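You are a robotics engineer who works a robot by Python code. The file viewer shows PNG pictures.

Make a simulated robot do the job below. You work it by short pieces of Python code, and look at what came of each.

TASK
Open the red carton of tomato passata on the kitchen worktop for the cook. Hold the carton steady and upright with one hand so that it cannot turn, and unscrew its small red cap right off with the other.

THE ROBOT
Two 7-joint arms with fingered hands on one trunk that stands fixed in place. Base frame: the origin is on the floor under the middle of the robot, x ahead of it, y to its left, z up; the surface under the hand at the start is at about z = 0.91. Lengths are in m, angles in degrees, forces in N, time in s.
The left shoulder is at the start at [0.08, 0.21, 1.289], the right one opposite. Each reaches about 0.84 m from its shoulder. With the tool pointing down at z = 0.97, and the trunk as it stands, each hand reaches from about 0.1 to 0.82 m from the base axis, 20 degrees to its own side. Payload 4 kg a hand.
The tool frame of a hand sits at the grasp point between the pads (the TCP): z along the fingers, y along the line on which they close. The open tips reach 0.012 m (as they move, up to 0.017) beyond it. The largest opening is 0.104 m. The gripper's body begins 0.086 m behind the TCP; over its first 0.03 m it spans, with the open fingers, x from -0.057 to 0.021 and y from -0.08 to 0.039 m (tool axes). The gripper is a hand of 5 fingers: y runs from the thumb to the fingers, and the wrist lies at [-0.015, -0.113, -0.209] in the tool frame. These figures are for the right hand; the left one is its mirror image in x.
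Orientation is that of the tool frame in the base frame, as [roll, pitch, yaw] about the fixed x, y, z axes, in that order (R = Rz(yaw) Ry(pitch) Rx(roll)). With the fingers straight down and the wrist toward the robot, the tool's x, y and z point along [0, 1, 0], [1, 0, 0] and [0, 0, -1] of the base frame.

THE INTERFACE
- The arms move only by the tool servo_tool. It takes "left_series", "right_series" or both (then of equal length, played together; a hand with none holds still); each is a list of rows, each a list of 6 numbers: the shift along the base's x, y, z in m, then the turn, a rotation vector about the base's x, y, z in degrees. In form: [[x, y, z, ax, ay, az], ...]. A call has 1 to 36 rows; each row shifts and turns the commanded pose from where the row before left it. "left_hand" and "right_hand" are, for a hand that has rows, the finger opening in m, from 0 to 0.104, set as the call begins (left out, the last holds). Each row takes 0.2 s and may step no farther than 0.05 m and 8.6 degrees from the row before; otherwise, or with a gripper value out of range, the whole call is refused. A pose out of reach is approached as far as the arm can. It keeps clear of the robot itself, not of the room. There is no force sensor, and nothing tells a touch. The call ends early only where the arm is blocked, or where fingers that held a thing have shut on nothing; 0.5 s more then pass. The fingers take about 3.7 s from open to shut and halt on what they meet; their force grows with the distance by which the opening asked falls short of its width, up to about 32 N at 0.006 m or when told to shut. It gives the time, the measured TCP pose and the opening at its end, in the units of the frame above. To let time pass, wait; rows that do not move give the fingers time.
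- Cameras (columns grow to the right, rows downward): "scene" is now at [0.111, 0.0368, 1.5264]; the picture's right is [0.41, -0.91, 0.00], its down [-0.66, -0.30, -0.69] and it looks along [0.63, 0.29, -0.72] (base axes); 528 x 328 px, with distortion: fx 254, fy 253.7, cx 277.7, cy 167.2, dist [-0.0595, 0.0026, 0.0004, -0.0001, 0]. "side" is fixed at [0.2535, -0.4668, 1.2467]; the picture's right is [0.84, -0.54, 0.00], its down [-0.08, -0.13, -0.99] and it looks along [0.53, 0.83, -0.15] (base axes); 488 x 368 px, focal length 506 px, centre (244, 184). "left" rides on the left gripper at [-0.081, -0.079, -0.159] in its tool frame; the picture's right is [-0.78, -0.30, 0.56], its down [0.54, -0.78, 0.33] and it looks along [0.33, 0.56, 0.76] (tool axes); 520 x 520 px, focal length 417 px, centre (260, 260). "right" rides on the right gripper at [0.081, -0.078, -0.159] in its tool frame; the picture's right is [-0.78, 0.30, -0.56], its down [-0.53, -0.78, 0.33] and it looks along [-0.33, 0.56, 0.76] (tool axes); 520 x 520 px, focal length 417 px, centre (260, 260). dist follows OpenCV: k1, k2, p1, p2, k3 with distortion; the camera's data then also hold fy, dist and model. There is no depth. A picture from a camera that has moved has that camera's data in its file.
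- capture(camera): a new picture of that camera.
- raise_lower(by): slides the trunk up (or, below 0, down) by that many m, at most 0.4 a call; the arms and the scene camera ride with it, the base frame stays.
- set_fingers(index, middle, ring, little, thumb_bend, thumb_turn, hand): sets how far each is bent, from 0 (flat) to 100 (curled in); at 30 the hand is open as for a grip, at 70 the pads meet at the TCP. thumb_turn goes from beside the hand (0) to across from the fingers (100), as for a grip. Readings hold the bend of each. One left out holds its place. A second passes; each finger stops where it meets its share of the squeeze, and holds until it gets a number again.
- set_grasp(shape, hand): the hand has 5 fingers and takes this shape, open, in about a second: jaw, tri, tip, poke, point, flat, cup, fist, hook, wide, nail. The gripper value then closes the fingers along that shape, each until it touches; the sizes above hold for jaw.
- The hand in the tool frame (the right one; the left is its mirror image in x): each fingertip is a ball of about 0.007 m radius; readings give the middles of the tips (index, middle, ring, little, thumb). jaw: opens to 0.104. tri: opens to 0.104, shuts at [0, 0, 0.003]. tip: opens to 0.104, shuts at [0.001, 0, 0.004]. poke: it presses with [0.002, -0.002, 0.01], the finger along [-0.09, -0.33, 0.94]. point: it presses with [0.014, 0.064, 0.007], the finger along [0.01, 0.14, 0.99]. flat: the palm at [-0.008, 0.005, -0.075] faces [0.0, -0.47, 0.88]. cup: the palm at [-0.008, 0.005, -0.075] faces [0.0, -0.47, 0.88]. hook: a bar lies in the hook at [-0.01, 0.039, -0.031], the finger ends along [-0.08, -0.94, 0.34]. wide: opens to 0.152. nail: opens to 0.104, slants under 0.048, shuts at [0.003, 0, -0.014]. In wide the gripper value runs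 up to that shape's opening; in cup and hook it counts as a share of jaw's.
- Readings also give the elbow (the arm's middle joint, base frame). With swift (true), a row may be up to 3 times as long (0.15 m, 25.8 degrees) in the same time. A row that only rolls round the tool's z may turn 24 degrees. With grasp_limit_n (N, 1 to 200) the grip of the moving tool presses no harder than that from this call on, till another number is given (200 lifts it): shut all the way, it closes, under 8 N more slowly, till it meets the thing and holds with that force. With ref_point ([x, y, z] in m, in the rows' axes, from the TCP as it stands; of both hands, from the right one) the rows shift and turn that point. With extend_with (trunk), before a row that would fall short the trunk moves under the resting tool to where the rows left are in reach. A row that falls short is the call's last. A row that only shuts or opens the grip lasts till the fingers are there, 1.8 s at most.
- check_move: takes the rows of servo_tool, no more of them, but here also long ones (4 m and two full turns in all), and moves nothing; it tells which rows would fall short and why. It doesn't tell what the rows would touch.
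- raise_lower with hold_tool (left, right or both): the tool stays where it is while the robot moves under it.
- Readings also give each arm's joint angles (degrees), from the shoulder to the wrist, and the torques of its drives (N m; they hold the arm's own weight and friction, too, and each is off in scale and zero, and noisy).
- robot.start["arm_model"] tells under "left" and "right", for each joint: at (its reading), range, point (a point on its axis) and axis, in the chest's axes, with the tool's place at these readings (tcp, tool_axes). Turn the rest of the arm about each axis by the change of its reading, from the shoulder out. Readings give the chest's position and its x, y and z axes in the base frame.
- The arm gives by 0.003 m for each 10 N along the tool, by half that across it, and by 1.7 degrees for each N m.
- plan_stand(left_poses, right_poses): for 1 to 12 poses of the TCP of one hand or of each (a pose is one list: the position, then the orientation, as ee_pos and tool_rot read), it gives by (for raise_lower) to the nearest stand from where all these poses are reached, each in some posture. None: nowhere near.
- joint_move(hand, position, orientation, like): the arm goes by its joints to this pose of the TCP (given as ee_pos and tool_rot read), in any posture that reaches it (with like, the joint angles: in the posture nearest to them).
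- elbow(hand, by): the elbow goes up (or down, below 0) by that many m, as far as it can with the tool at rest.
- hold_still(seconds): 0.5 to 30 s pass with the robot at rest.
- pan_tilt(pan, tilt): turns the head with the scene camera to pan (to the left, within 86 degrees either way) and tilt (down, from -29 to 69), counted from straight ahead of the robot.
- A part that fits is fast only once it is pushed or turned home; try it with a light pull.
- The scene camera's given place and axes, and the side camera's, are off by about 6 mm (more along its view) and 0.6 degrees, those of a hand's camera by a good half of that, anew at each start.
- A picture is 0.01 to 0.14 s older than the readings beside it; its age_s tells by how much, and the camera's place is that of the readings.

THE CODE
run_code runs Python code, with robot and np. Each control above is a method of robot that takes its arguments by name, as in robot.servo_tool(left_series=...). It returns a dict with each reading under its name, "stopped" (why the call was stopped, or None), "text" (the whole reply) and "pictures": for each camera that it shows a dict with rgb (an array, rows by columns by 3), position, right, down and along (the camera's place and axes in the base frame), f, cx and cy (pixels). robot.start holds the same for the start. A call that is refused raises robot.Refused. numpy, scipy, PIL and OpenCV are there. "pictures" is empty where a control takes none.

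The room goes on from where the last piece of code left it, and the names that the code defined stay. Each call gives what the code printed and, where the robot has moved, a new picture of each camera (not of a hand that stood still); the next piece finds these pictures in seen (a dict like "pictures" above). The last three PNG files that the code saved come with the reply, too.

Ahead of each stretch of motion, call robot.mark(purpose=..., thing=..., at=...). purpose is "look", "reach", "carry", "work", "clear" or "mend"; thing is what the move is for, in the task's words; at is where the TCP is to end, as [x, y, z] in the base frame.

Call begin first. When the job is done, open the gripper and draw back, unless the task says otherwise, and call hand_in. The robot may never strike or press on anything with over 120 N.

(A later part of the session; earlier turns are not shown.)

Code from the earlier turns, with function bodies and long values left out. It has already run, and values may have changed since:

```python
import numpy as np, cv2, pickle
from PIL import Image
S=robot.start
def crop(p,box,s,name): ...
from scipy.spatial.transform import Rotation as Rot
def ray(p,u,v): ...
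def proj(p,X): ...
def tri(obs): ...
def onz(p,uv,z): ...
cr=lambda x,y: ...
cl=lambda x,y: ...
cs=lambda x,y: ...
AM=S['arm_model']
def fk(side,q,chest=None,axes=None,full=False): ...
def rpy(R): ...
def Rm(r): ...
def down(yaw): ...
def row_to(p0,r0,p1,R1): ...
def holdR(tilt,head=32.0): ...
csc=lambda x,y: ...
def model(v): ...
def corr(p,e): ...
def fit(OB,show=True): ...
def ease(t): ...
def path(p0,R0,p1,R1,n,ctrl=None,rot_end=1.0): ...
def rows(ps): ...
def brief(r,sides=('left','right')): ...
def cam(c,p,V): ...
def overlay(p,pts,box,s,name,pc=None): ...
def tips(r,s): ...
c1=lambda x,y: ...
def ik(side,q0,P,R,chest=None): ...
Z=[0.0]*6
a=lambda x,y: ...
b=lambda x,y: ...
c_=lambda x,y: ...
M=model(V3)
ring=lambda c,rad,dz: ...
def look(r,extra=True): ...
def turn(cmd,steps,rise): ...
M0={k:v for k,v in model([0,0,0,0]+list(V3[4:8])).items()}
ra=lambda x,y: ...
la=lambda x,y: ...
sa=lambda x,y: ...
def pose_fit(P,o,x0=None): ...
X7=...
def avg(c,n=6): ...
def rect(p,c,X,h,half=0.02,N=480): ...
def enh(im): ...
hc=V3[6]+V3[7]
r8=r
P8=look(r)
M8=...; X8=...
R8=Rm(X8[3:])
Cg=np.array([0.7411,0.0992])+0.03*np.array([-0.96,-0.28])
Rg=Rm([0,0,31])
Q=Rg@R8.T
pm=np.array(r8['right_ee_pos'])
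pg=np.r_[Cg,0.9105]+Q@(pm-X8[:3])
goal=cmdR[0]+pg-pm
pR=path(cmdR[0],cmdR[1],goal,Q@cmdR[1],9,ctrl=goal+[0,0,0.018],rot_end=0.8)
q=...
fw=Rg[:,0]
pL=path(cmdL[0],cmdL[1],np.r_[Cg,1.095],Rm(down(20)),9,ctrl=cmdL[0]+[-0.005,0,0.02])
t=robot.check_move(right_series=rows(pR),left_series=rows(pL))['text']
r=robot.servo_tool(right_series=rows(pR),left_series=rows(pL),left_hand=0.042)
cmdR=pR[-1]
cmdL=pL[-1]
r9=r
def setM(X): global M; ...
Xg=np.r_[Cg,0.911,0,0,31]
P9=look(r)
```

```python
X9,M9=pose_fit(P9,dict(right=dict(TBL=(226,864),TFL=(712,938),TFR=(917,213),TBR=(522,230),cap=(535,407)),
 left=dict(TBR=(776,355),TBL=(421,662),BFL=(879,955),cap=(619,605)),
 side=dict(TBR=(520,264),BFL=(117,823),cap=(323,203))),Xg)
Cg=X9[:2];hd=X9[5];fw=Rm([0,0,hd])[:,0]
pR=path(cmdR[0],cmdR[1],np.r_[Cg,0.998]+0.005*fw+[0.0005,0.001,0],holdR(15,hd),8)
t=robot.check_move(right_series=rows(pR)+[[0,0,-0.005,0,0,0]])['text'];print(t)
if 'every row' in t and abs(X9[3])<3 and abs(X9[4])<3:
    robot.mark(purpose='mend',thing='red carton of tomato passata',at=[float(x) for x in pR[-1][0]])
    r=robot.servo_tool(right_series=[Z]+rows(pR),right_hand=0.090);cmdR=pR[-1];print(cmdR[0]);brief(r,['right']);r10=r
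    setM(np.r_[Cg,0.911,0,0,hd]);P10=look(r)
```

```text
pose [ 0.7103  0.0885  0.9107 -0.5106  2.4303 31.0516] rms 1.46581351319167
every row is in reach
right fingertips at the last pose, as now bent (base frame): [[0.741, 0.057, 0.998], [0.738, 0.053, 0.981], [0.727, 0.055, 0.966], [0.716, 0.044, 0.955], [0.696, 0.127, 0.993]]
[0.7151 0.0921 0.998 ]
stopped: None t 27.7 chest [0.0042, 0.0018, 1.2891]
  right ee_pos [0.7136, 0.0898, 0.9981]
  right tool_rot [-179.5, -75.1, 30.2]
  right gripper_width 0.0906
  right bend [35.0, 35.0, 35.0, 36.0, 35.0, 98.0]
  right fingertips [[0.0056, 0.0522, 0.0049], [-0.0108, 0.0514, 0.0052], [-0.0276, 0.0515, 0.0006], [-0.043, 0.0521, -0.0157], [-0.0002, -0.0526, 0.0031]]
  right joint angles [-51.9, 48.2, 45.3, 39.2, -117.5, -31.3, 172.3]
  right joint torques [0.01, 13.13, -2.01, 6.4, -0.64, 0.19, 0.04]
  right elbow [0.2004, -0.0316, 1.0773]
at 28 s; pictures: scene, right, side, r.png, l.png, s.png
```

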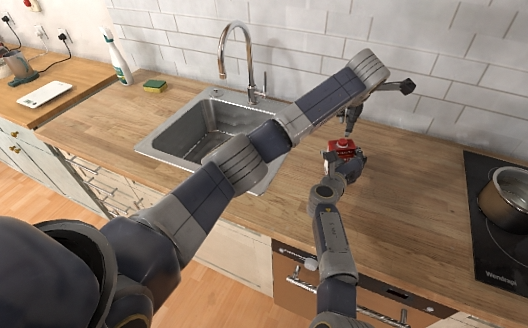

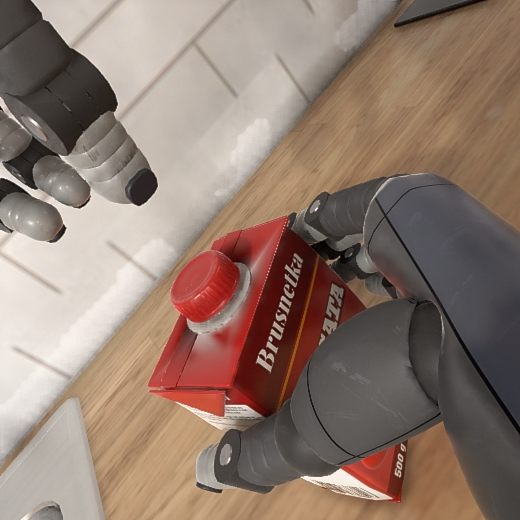

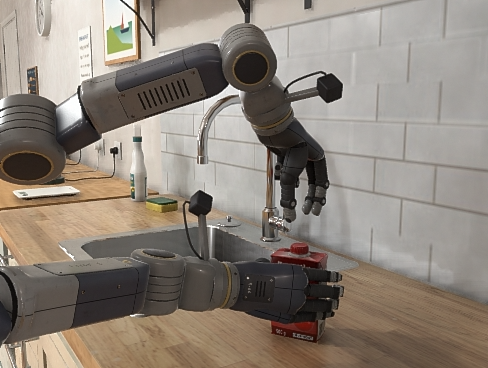

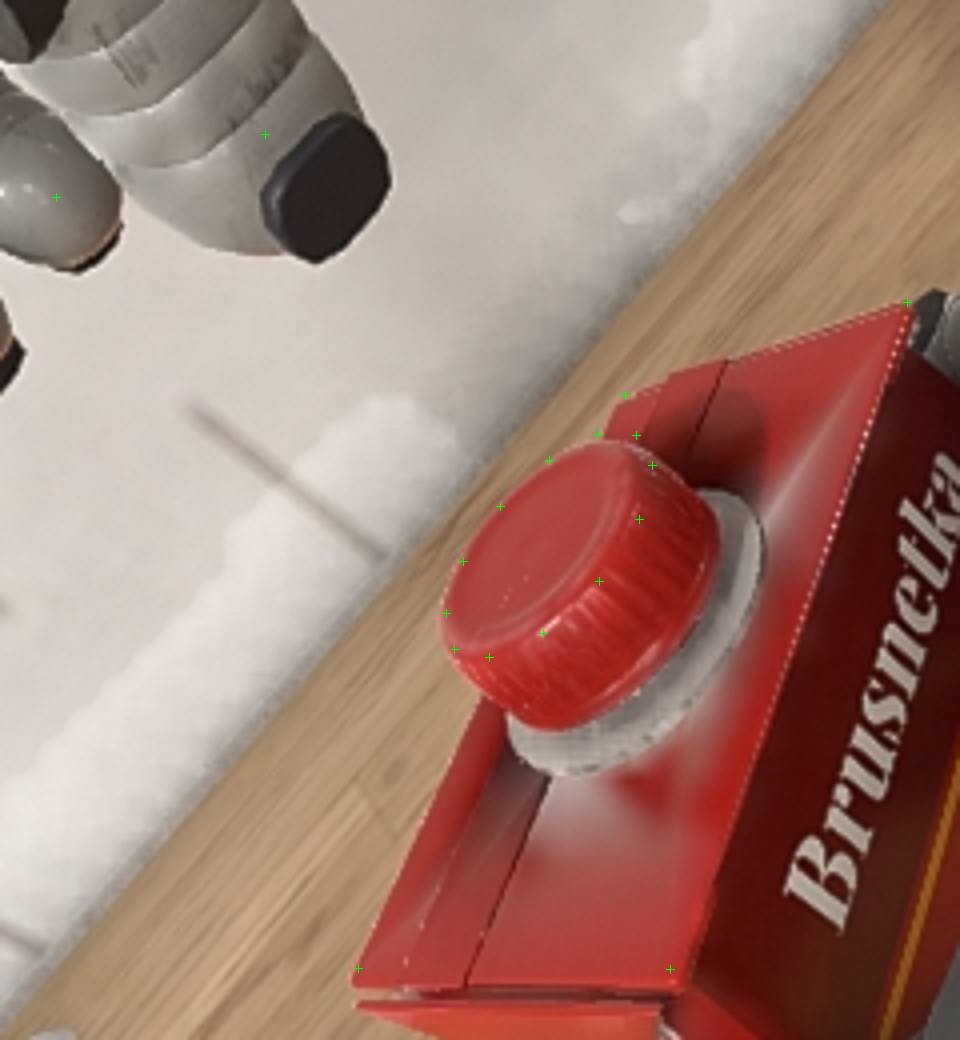

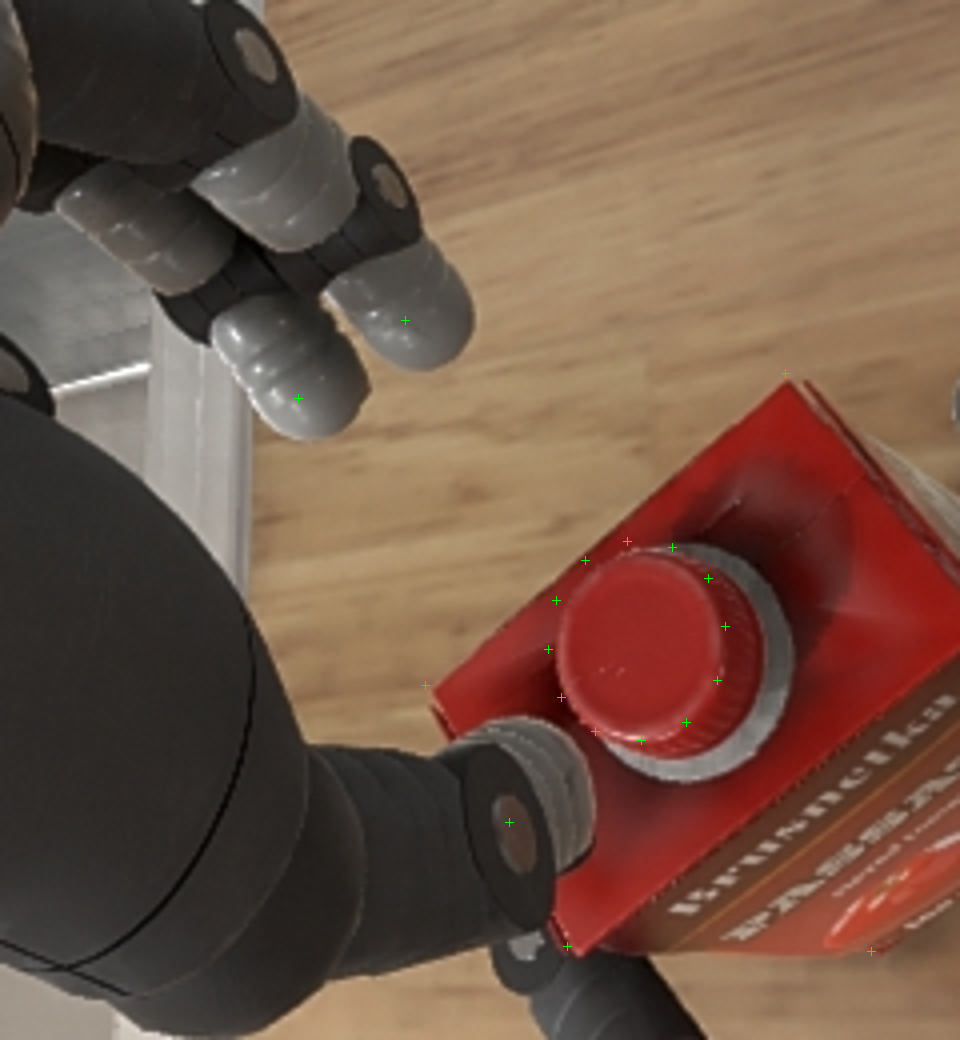

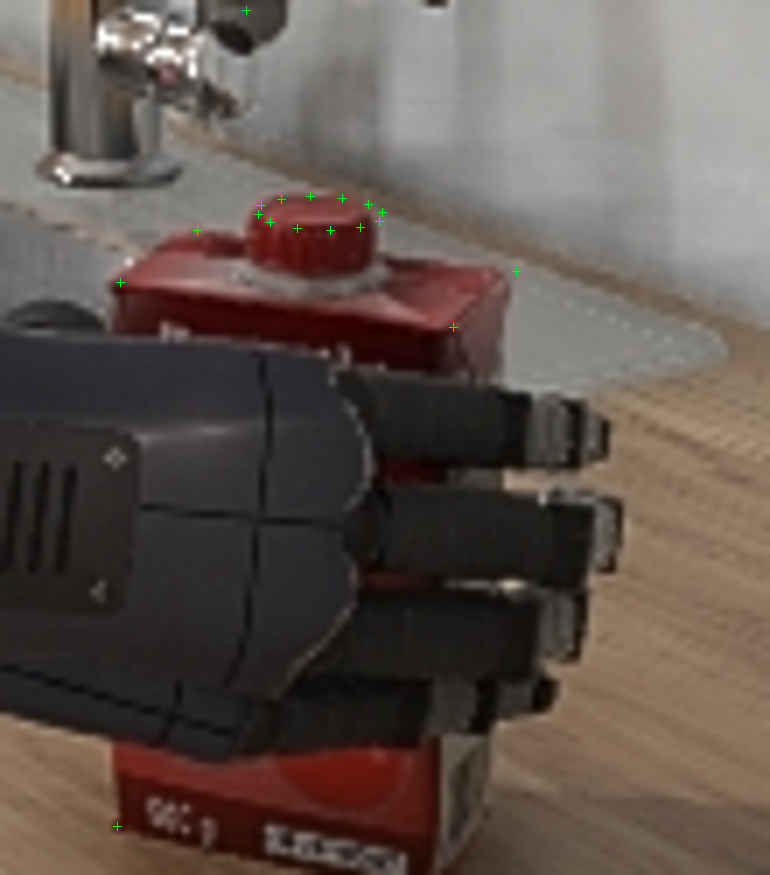

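```python
X10,M10=pose_fit(P10,dict(right=dict(TBL=(354,986),TFL=(680,987),TFR=(908,305),TBR=(617,407),cap=(538,545)),
 left=dict(TBR=(790,380),TBL=(435,694),TFL=(582,953),cap=(638,641)),
 side=dict(TBR=(508,272),TFL=(108,284),TBL=(186,233),TFR=(443,330),BFL=(117,823),cap=(311,209))),Xg)
pR=path(cmdR[0],cmdR[1],cmdR[0]+[0,0.001,0],holdR(17,hd),1)
robot.mark(purpose='reach',thing='red carton of tomato passata',at=[0.715,0.093,0.994])
r=robot.servo_tool(right_series=rows(pR)+[Z]*5+[[0,0,-0.0015,0,0,0]]*3,right_hand=0.060,grasp_limit_n=28)
cmdR=(pR[-1][0]+[0,0,-0.0045],pR[-1][1]);print(cmdR[0]);brief(r,['right']);r11=r
setM(np.r_[X10[:2],0.911,0,0,X10[5]]);P11=look(r)
print((tips(r,'right')-X10[:3])@Rm(X10[3:]))
```

```text
pose [ 0.7106  0.0892  0.9107 -0.2943 -0.5893 31.602 ] rms 1.3739782348512979
[0.7151 0.0931 0.9935]
stopped: None t 29.9 chest [0.0039, 0.0008, 1.2879]
  right ee_pos [0.7138, 0.0925, 0.9967]
  right tool_rot [179.1, -73.2, 31.7]
  right gripper_width 0.0662
  right bend [44.0, 43.0, 44.0, 48.0, 47.0, 99.0]
  right fingertips [[0.0062, 0.0411, 0.0041], [-0.0116, 0.042, 0.0043], [-0.0281, 0.0425, -0.0009], [-0.0416, 0.0385, -0.0116], [0.0013, -0.0411, 0.0025]]
  right joint angles [-52.3, 49.0, 46.8, 39.2, -116.2, -31.2, 168.4]
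  right joint torques [0.64, 10.76, -0.86, 3.84, -0.05, -0.15, 0.07]
  right elbow [0.2027, -0.0291, 1.0836]
[[ 0.0105 -0.0405  0.0906]
 [ 0.0054 -0.0413  0.0736]
 [-0.0045 -0.0417  0.0594]
 [-0.0187 -0.0375  0.0497]
 [ 0.0086  0.0417  0.0865]]
at 30 s; pictures: scene, right, side, r.png, l.png, s.png
```

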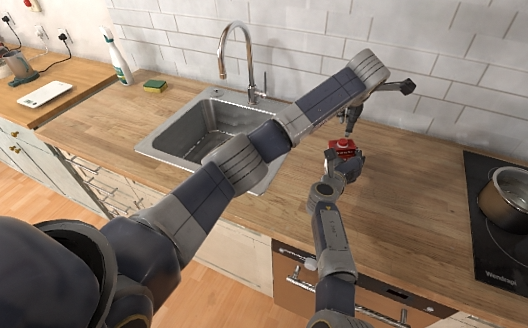

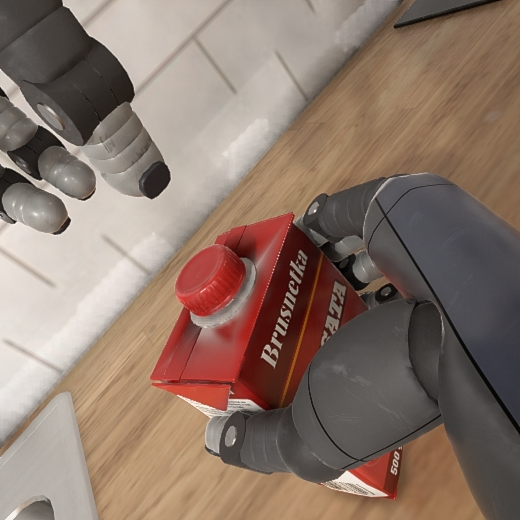

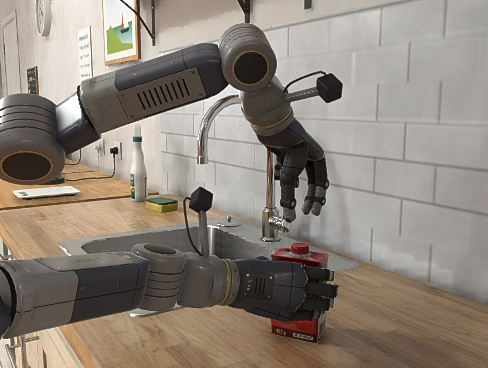

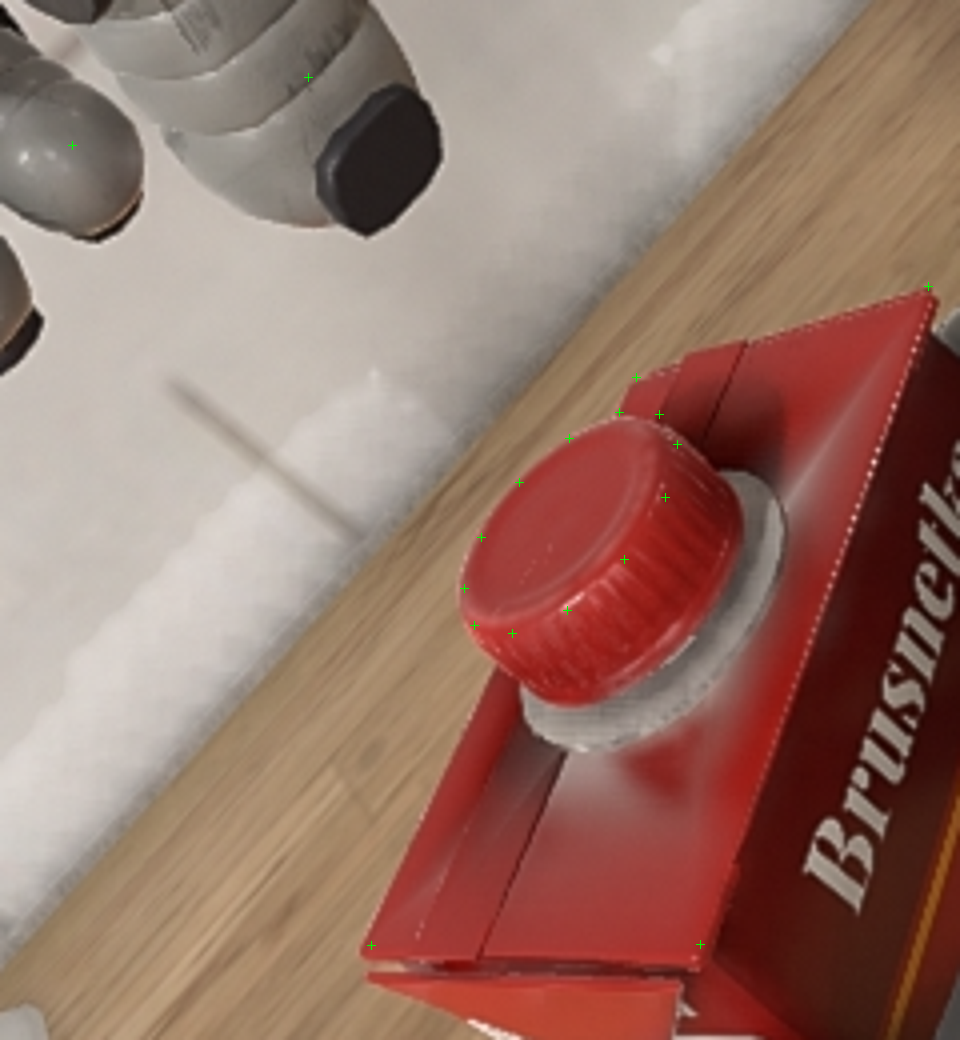

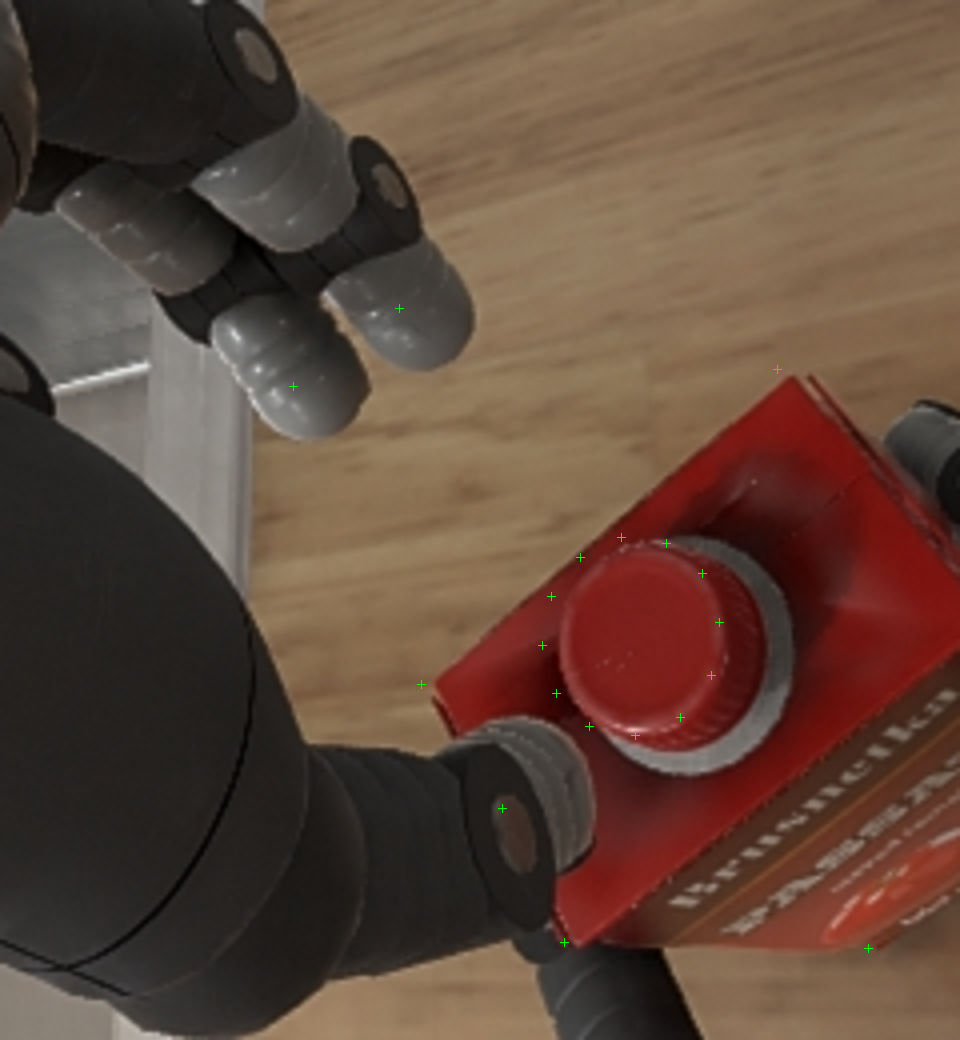

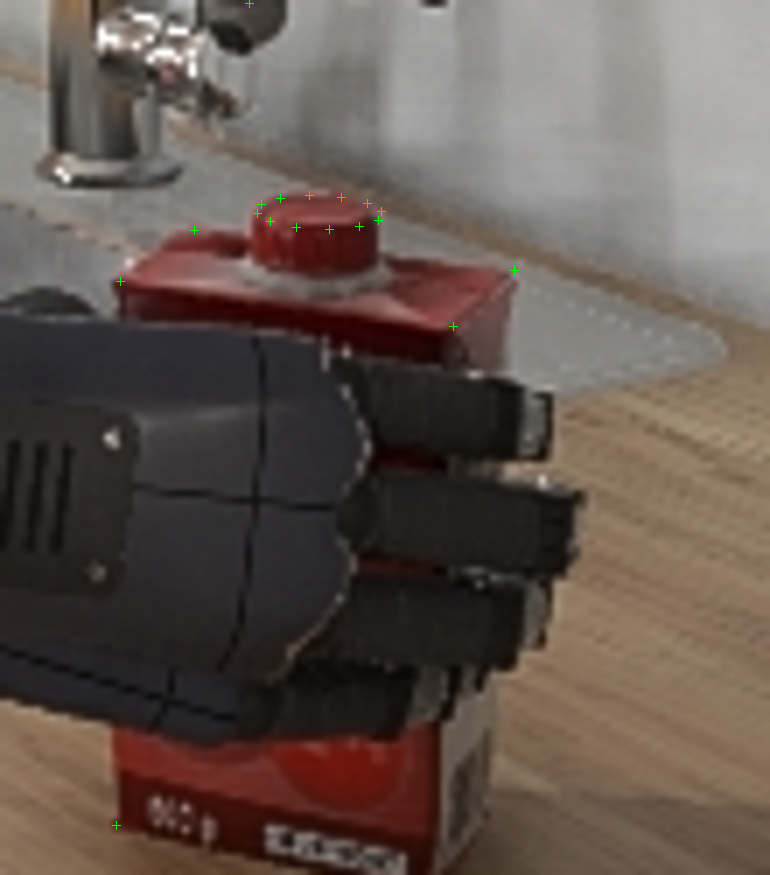

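```python
def capR(yaw,t=3.0): return Rm(down(yaw))@Rot.from_euler('x',-t,degrees=True).as_matrix()
print(capR(10)[:,1])
pL=path(cmdL[0],cmdL[1],[0.7099,0.0886,1.0440],capR(10),6,rot_end=0.8)
print(robot.check_move(left_series=rows(pL)+[[0,0,0,0,0,5]]*16)['text'].split('\n')[0][:200])
print(robot.check_move(left_series=rows(pL)+[[0,0,0,0,0,-5]]*22)['text'].split('\n')[0][:200])
assert capR(10)[2,1]>0
robot.mark(purpose='reach',thing='small red cap',at=[0.710,0.0886,1.044])
r=robot.servo_tool(left_series=rows(pL),left_hand=0.038);cmdL=pL[-1];brief(r);r12=r
print(tips(r,'left'));P12=look(r)
```

```text
[0.9835 0.1734 0.0523]
left hand would fall short: row 18, 19, 20, 21, 22 (row 18: joint 4 at its end (1 is at the shoulder); short by 0.001 m and 4.0 degrees; no clear posture reaches the last pose from here; with extend_w
left hand would fall short: row 23, 24, 25, 26, 27, 28 (row 23: joint 4 at its end (1 is at the shoulder); short by 0.002 m and 5.0 degrees; no clear posture reaches the last pose from here; with exte
stopped: None t 32.2 chest [0.0037, 0.0007, 1.2879]
  left ee_pos [0.7121, 0.0885, 1.0466]
  left tool_rot [177.4, -0.1, 100.2]
  left gripper_width 0.0373
  left bend [55.0, 55.0, 95.0, 96.0, 55.0, 100.0]
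  left fingertips [[-0.0075, 0.0267, 0.0041], [0.0091, 0.0258, 0.0045], [0.0248, -0.0071, -0.0548], [0.0372, -0.0087, -0.0618], [-0.0001, -0.0265, 0.0024]]
  left joint angles [5.0, 67.8, -49.0, 52.1, 19.2, -74.8, 43.3]
  left joint torques [0.33, 22.05, 3.29, 5.49, -0.86, 0.63, 0.04]
  left elbow [0.3502, 0.2471, 1.1636]
  right ee_pos [0.7149, 0.0913, 0.9971]
  right tool_rot [-179.6, -73.3, 30.3]
  right gripper_width 0.0644
  right bend [45.0, 44.0, 44.0, 48.0, 48.0, 99.0]
  right fingertips [[0.0066, 0.04, 0.0037], [-0.0109, 0.0412, 0.0036], [-0.0268, 0.0422, -0.0001], [-0.0419, 0.0385, -0.0124], [0.0016, -0.0426, 0.0027]]
  right joint angles [-52.3, 49.1, 47.0, 39.3, -115.9, -31.1, 168.2]
  right joint torques [0.19, 10.64, -0.55, 4.23, -0.08, 0.05, -0.12]
  right elbow [0.1988, -0.0285, 1.0811]
[[0.7399 0.0859 1.0437]
 [0.7361 0.1021 1.0433]
 [0.6983 0.1111 1.1011]
 [0.6942 0.123  1.108 ]
 [0.6862 0.0837 1.043 ]]
at 32 s; pictures: scene, left, side, r.png, l.png, s.png
```

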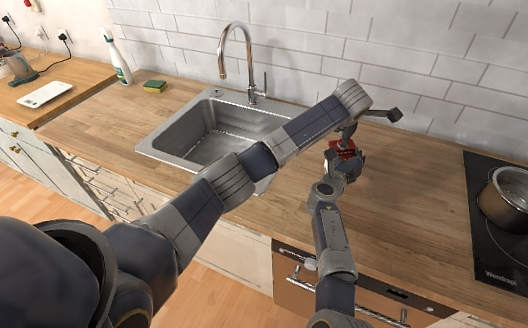

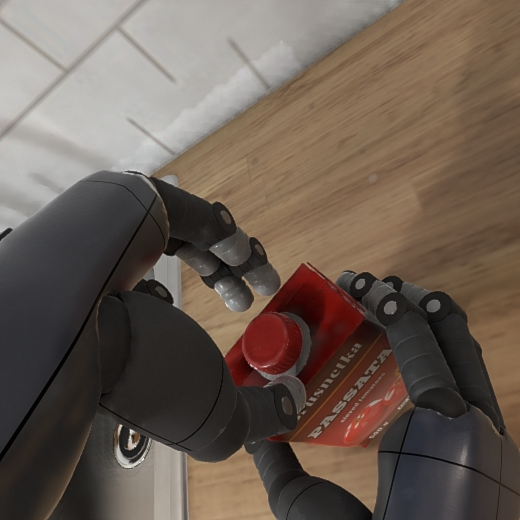

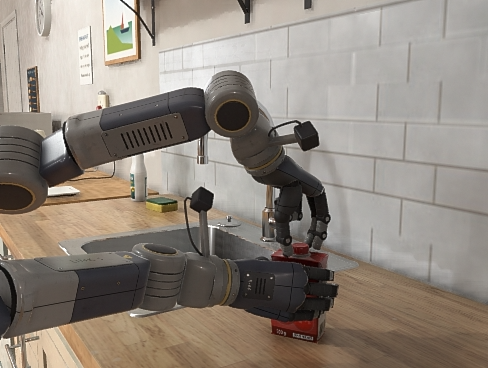

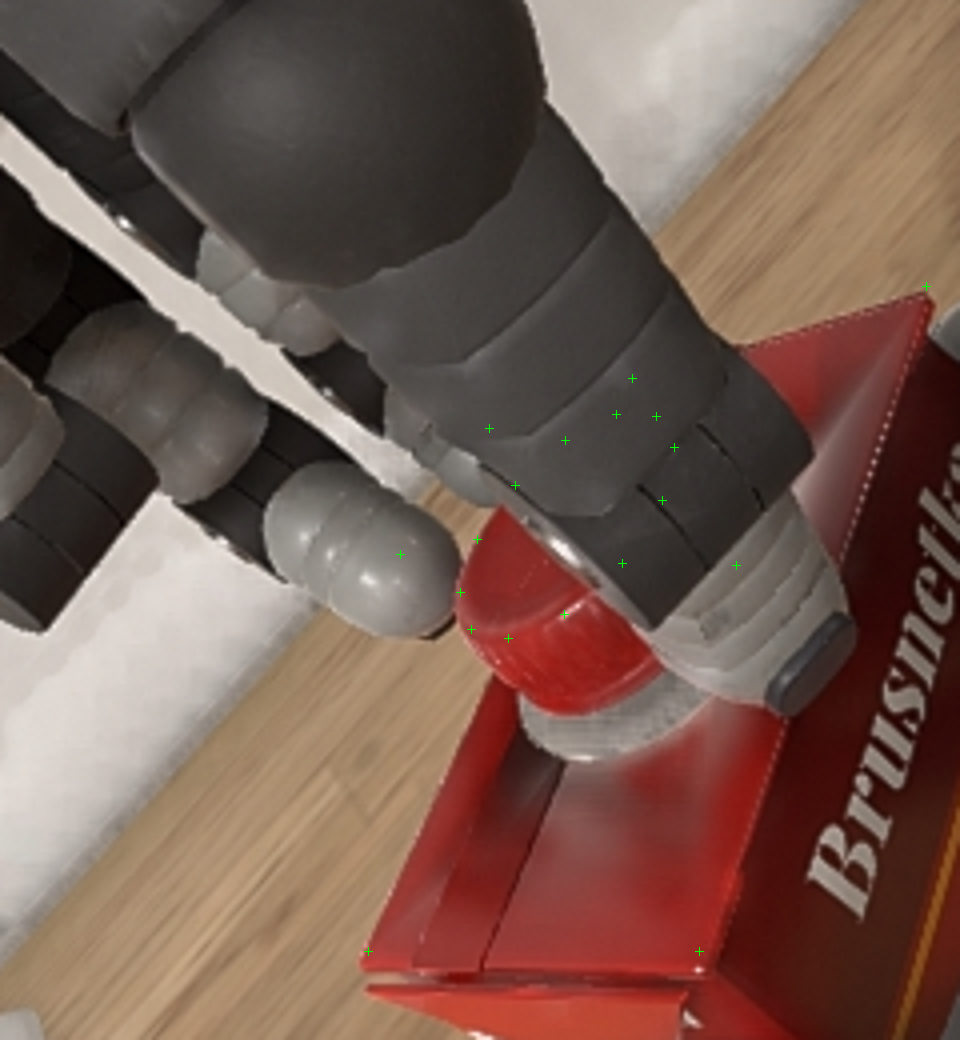

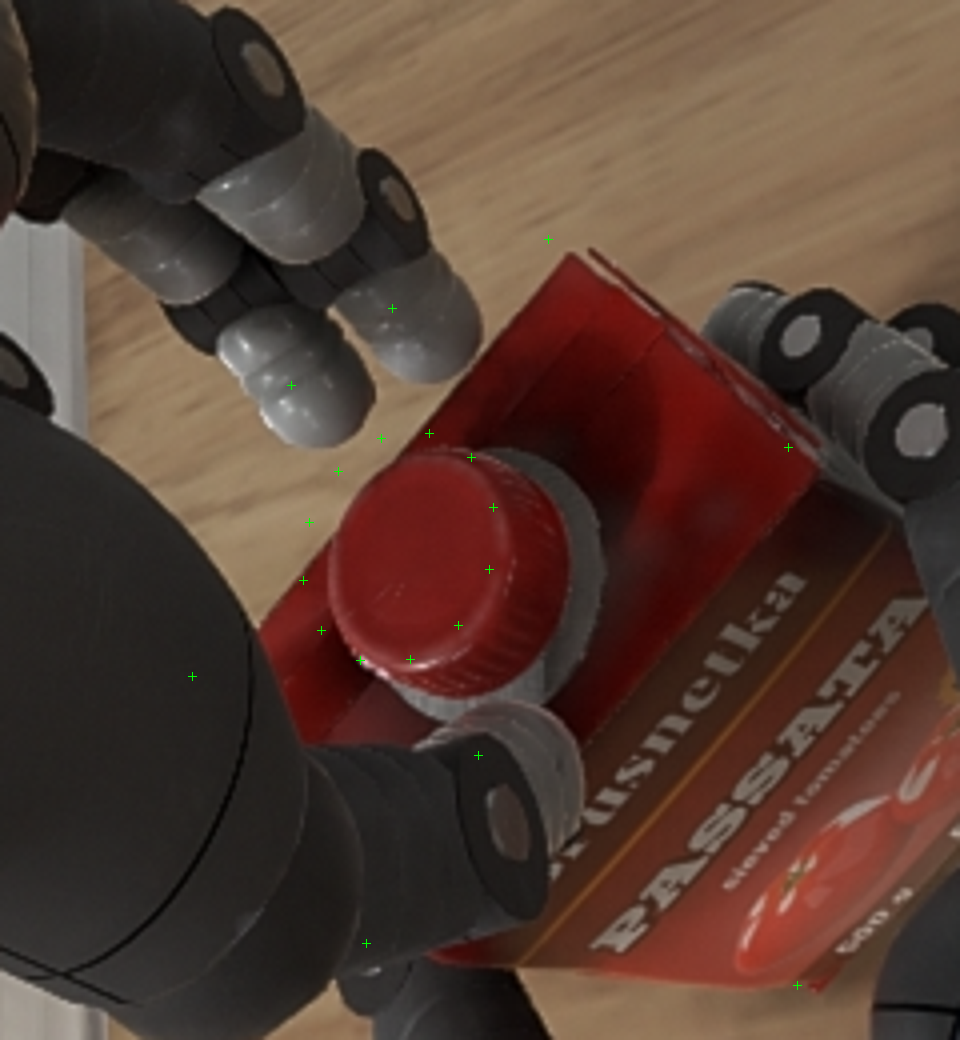

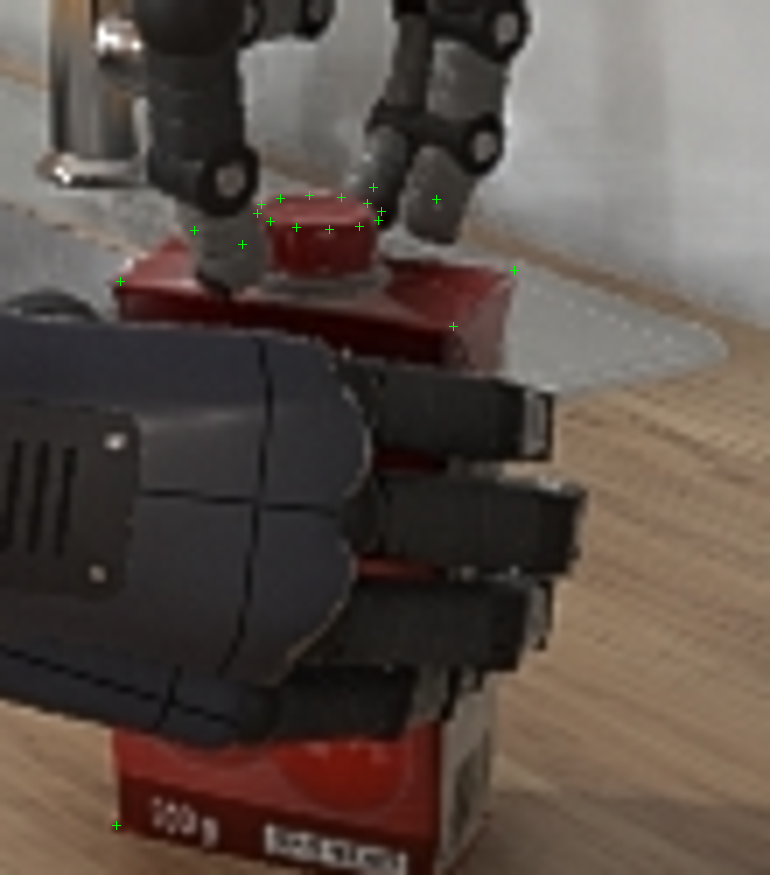

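```python
d=np.array([-0.0018,0.0002,-0.0020])
cmd1=(cmdL[0]+d,cmdL[1]);AX=np.r_[cmd1[0][:2]+[0.0007,0.0002],0]
pL=turn(cmd1,[3,4,4,4,3,2],0.0)
robot.mark(purpose='work',thing='small red cap',at=[0.710,0.0886,1.044])
r=robot.servo_tool(left_series=[list(d)+[0,0,0]]+[Z]*5+rows(pL),left_hand=0.012,grasp_limit_n=200);cmdL=pL[-1];brief(r);r13=r
print(tips(r,'left'));P13=look(r)
```

```text
stopped: None t 35.3 chest [0.0045, 0.0007, 1.2877]
  left ee_pos [0.7097, 0.0889, 1.0443]
  left tool_rot [177.2, 0.4, 119.5]
  left gripper_width 0.0157
  left bend [64.0, 64.0, 100.0, 100.0, 62.0, 100.0]
  left fingertips [[-0.0095, 0.0158, 0.0041], [0.0087, 0.0143, 0.0042], [0.0258, -0.0042, -0.0659], [0.0375, -0.0067, -0.0711], [0.0052, -0.0178, 0.0016]]
  left joint angles [-1.2, 70.8, -50.3, 44.9, 12.1, -82.6, 63.3]
  left joint torques [0.5, 23.94, 3.02, 5.74, -1.41, 0.39, 0.16]
  left elbow [0.3608, 0.2197, 1.1773]
  right ee_pos [0.7151, 0.0916, 0.9971]
  right tool_rot [179.8, -73.4, 31.1]
  right gripper_width 0.0627
  right bend [44.0, 44.0, 44.0, 48.0, 48.0, 99.0]
  right fingertips [[0.0066, 0.04, 0.0037], [-0.0118, 0.0413, 0.0039], [-0.0268, 0.0422, -0.0001], [-0.0419, 0.0385, -0.0124], [0.0016, -0.0426, 0.0027]]
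  right joint angles [-52.4, 49.1, 47.1, 39.6, -115.8, -30.8, 167.9]
  right joint torques [0.28, 10.45, -0.55, 3.87, -0.05, 0.12, -0.09]
  right elbow [0.1976, -0.0278, 1.0841]
[[0.7283 0.0885 1.041 ]
 [0.718  0.1036 1.0407]
 [0.6903 0.1081 1.1097]
 [0.6821 0.117  1.1147]
 [0.6917 0.0847 1.0418]]
at 35 s; pictures: scene, left, side, r.png, l.png, s.png
```

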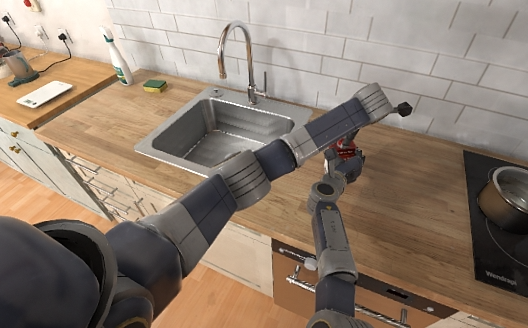

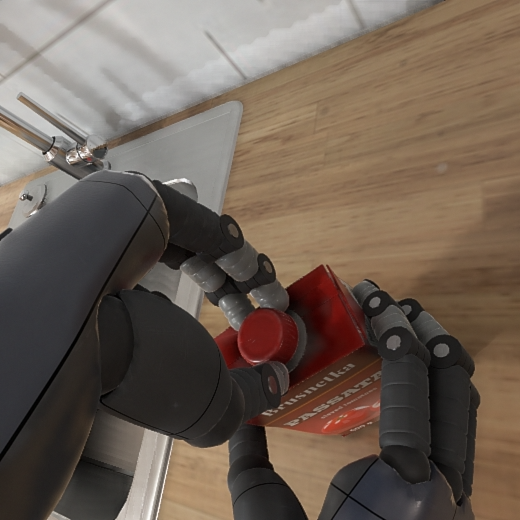

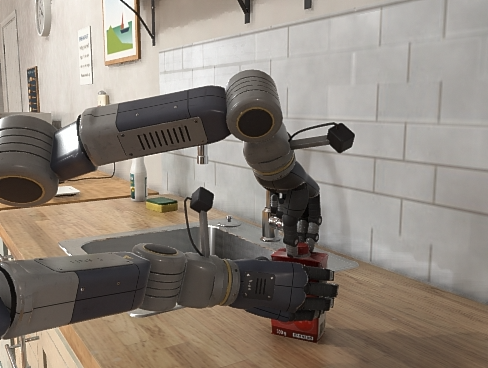

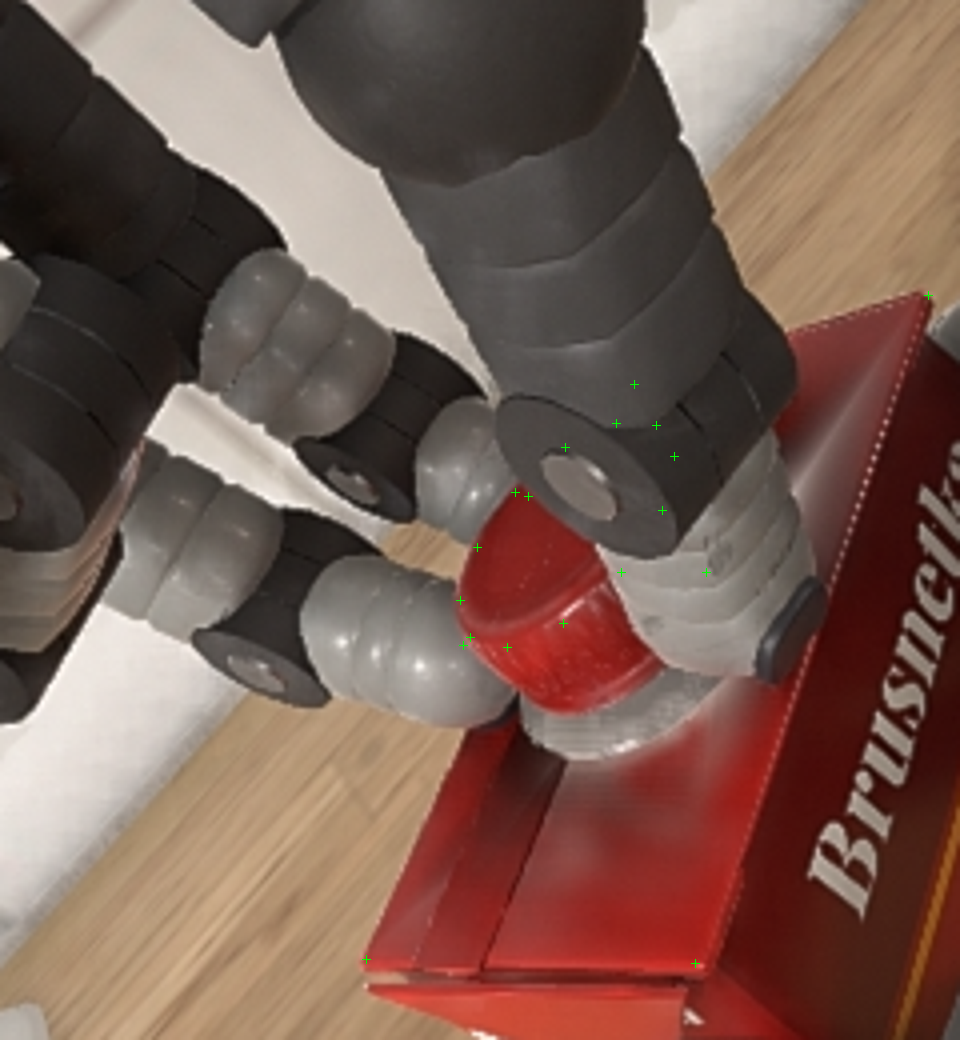

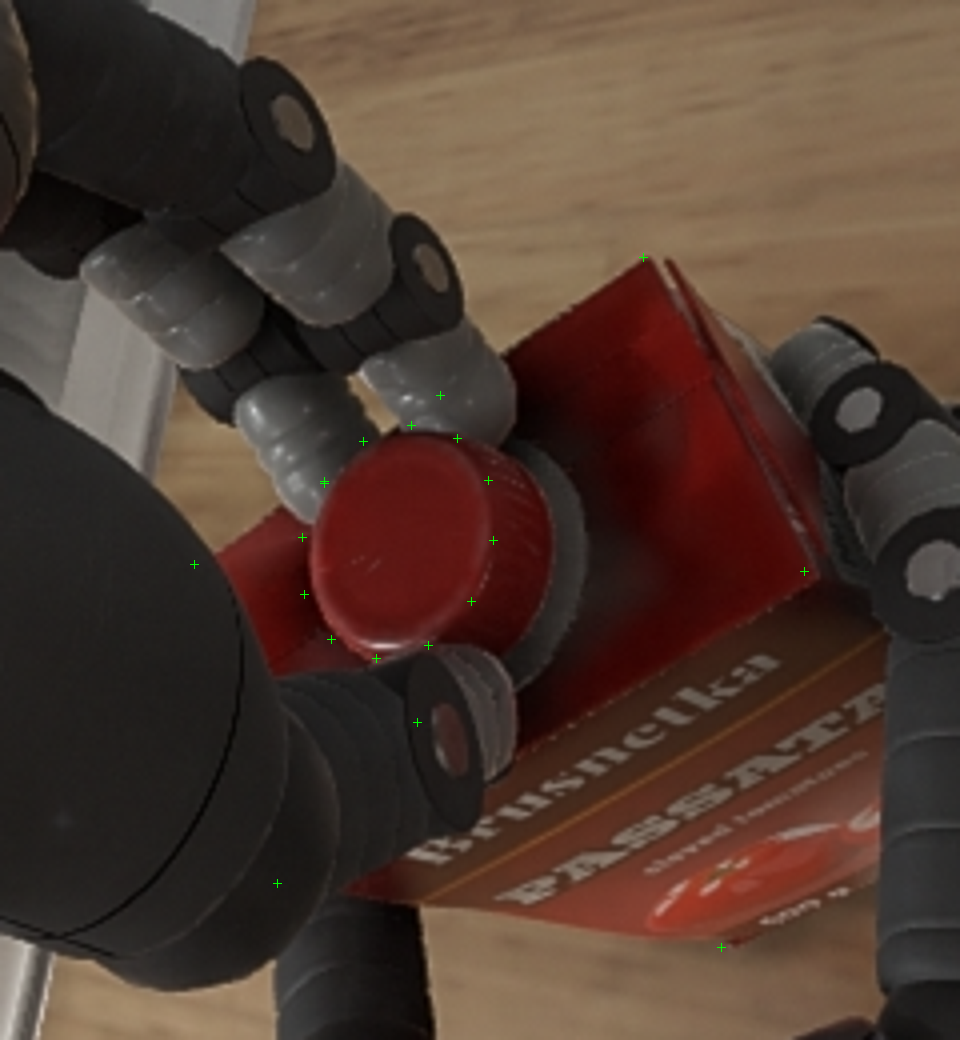

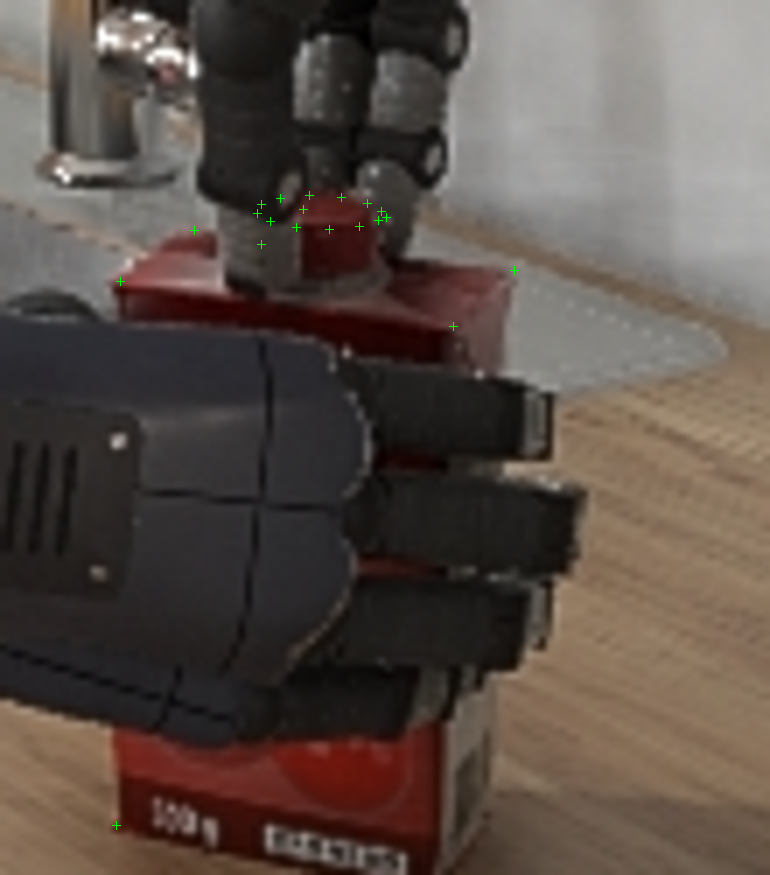

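```python
c=robot.capture(camera='left');print(c.keys());print(c['text'])
def jac(side,q,P):
    m=AM[side];R=np.eye(3);t=np.zeros(3);J=[];c=np.array(S['chest position'])
    for i in range(7):
        a=np.array(m['axis'][i]);a/=np.linalg.norm(a);p=np.array(m['point'][i])
        aw=R@a;pw=c+R@p+t;J.append(np.r_[np.cross(aw,P-pw),aw])
        Ri=Rot.from_rotvec(a*np.radians(q[i]-m['at'][i])).as_matrix();t=R@(p-Ri@p)+t;R=R@Ri
    return np.array(J)
print(jac('left',r13['left_joint angles'],np.array(r13['left_ee_pos'])))
print(jac('right',r13['right_joint angles'],np.array(r13['right_ee_pos'])))
for n,rr in dict(r9=r9,r10=r10,r11=r11,r12=r12,r13=r13).items(): print(n,rr['left_joint torques'],rr['right_joint torques'])
Xc=np.r_[0.7100,0.0885,0.9107,0,0,31.3]
ims=[rect(P['left'],'left',Xc,hc) for P in(P11,P12,P13)]
Image.fromarray(np.vstack([np.hstack(ims),np.hstack([enh(i) for i in ims])])).save('cmp.png')
```

```text
dict_keys(['stopped', 'text', 'taken', 'pictures'])
taken
[[ 0.1223  0.6288  0.0011 -0.0028 -0.0012  1.    ]
 [ 0.2446 -0.0059  0.6319 -0.0209 -0.9998 -0.0013]
 [ 0.0351 -0.026   0.1031 -0.9451  0.0193  0.3262]
 [-0.0106 -0.2903  0.2561 -0.2643 -0.6325 -0.728 ]
 [-0.1064 -0.1891 -0.1044 -0.8052  0.5602 -0.1943]
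 [ 0.1777 -0.1445  0.0694 -0.3699 -0.7306 -0.574 ]
 [ 0.029  -0.0254  0.0109 -0.5634 -0.3149  0.7638]]
[[ 0.3004 -0.6341  0.0001  0.0028  0.0012 -1.    ]
 [ 0.1774  0.2319  0.6256  0.7923 -0.6102  0.0015]
 [ 0.0215 -0.2795 -0.2415  0.4629  0.5996 -0.6528]
 [ 0.1336 -0.263   0.4372  0.2481 -0.7947 -0.554 ]
 [-0.0186  0.0035 -0.0882  0.8991  0.4018 -0.1737]
 [-0.0042  0.2407  0.0167  0.2167 -0.0637  0.9742]
 [ 0.0078 -0.0048  0.0362  0.9671 -0.1225 -0.2231]]
r9 [-0.01, 23.95, 3.03, 4.58, -0.82, 0.66, -0.01] [0.09, 17.32, -4.32, 5.77, -0.94, 1.15, 0.21]
r10 [0.24, 23.48, 2.77, 4.99, -0.92, 0.59, -0.02] [0.01, 13.13, -2.01, 6.4, -0.64, 0.19, 0.04]
r11 [-0.02, 23.7, 3.04, 4.51, -0.91, 0.67, -0.04] [0.64, 10.76, -0.86, 3.84, -0.05, -0.15, 0.07]
r12 [0.33, 22.05, 3.29, 5.49, -0.86, 0.63, 0.04] [0.19, 10.64, -0.55, 4.23, -0.08, 0.05, -0.12]
r13 [0.5, 23.94, 3.02, 5.74, -1.41, 0.39, 0.16] [0.28, 10.45, -0.55, 3.87, -0.05, 0.12, -0.09]
at 35 s; pictures: cmp.png
```

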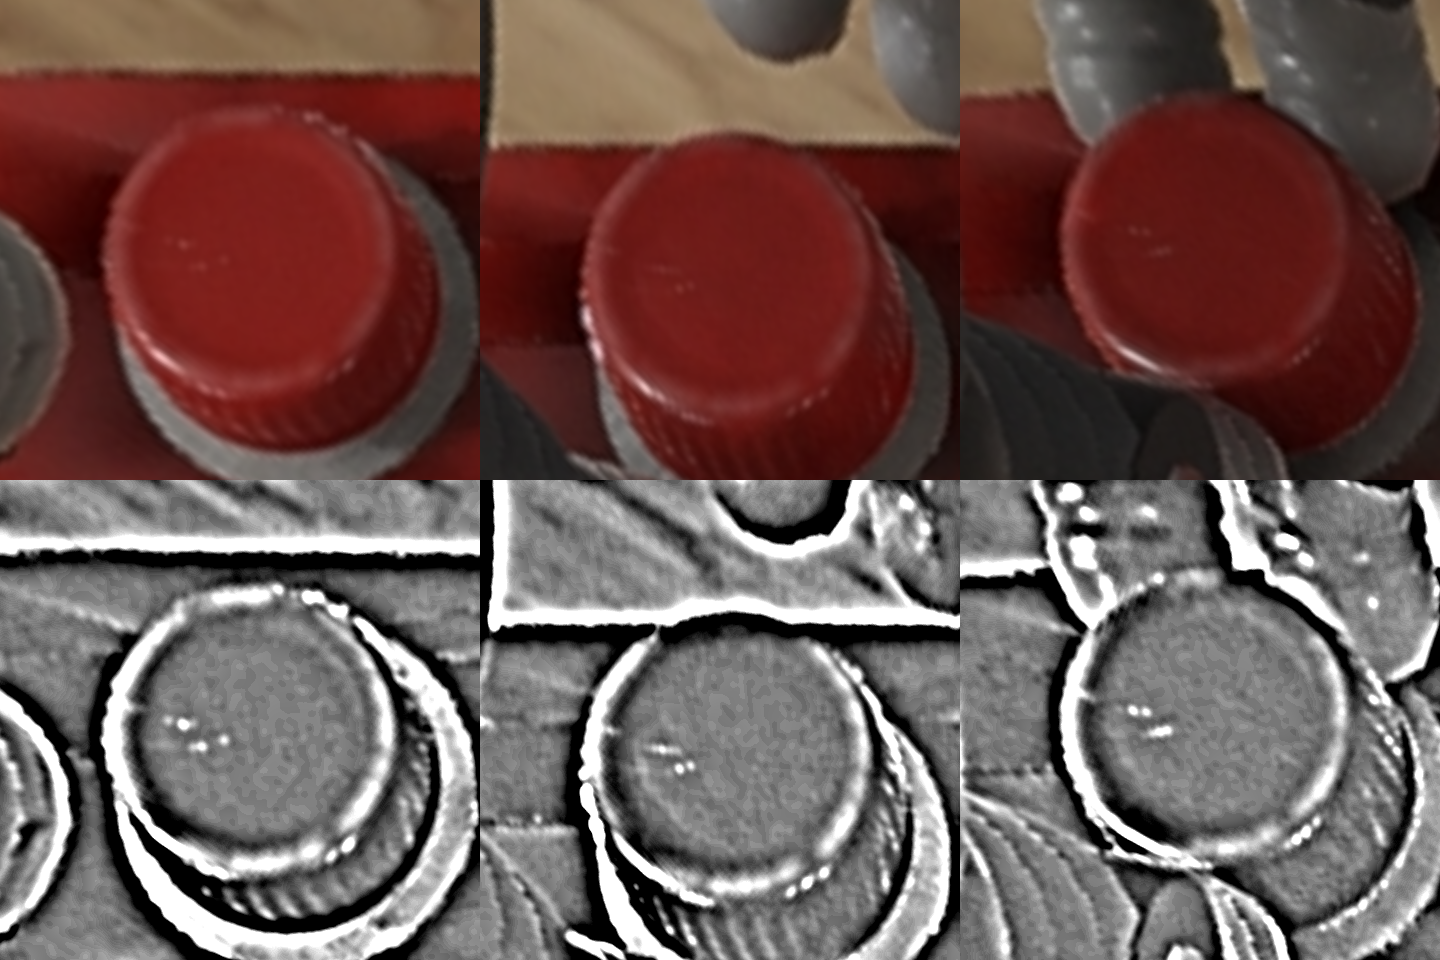

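```python
robot.mark(purpose='work',thing='small red cap',at=[0.710,0.0886,1.044])
r=robot.set_fingers(thumb_turn=96,hand='left');brief(r);r14=r
print(tips(r,'left'));P14=look(r)
```

```text
stopped: None t 36.6 chest [0.0041, 0.0002, 1.2877]
  left ee_pos [0.7107, 0.0891, 1.0439]
  left tool_rot [176.9, 0.0, 120.0]
  left gripper_width 0.0
  left bend [70.0, 70.0, 100.0, 100.0, 73.0, 94.0]
  left fingertips [[-0.0073, 0.0084, 0.0022], [0.0087, 0.0097, 0.0018], [0.0258, -0.0042, -0.0659], [0.0375, -0.0067, -0.0711], [-0.0162, 0.0064, -0.0055]]
  left joint angles [-1.6, 71.1, -50.3, 43.9, 11.9, -82.4, 63.6]
  left joint torques [-0.28, 23.35, 2.81, 5.9, -0.33, -0.63, -0.2]
  left elbow [0.3595, 0.2188, 1.1753]
  right ee_pos [0.7119, 0.0921, 0.9986]
  right tool_rot [-179.7, -73.5, 30.6]
  right gripper_width 0.0644
  right bend [45.0, 44.0, 44.0, 48.0, 47.0, 99.0]
  right fingertips [[0.0066, 0.04, 0.0037], [-0.0106, 0.0412, 0.004], [-0.028, 0.0426, -0.0005], [-0.0419, 0.0385, -0.0124], [0.001, -0.0429, 0.0028]]
  right joint angles [-53.0, 48.7, 47.5, 40.4, -115.5, -30.8, 167.5]
  right joint torques [1.5, 10.31, -0.22, 3.85, -0.03, 0.38, -0.16]
  right elbow [0.1985, -0.0261, 1.0802]
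[[0.7217 0.087  1.0422]
 [0.7148 0.1015 1.0426]
 [0.6911 0.1076 1.1095]
 [0.6828 0.1163 1.1145]
 [0.7241 0.0781 1.0497]]
at 37 s; pictures: scene, left, side, r.png, l.png, s.png
```

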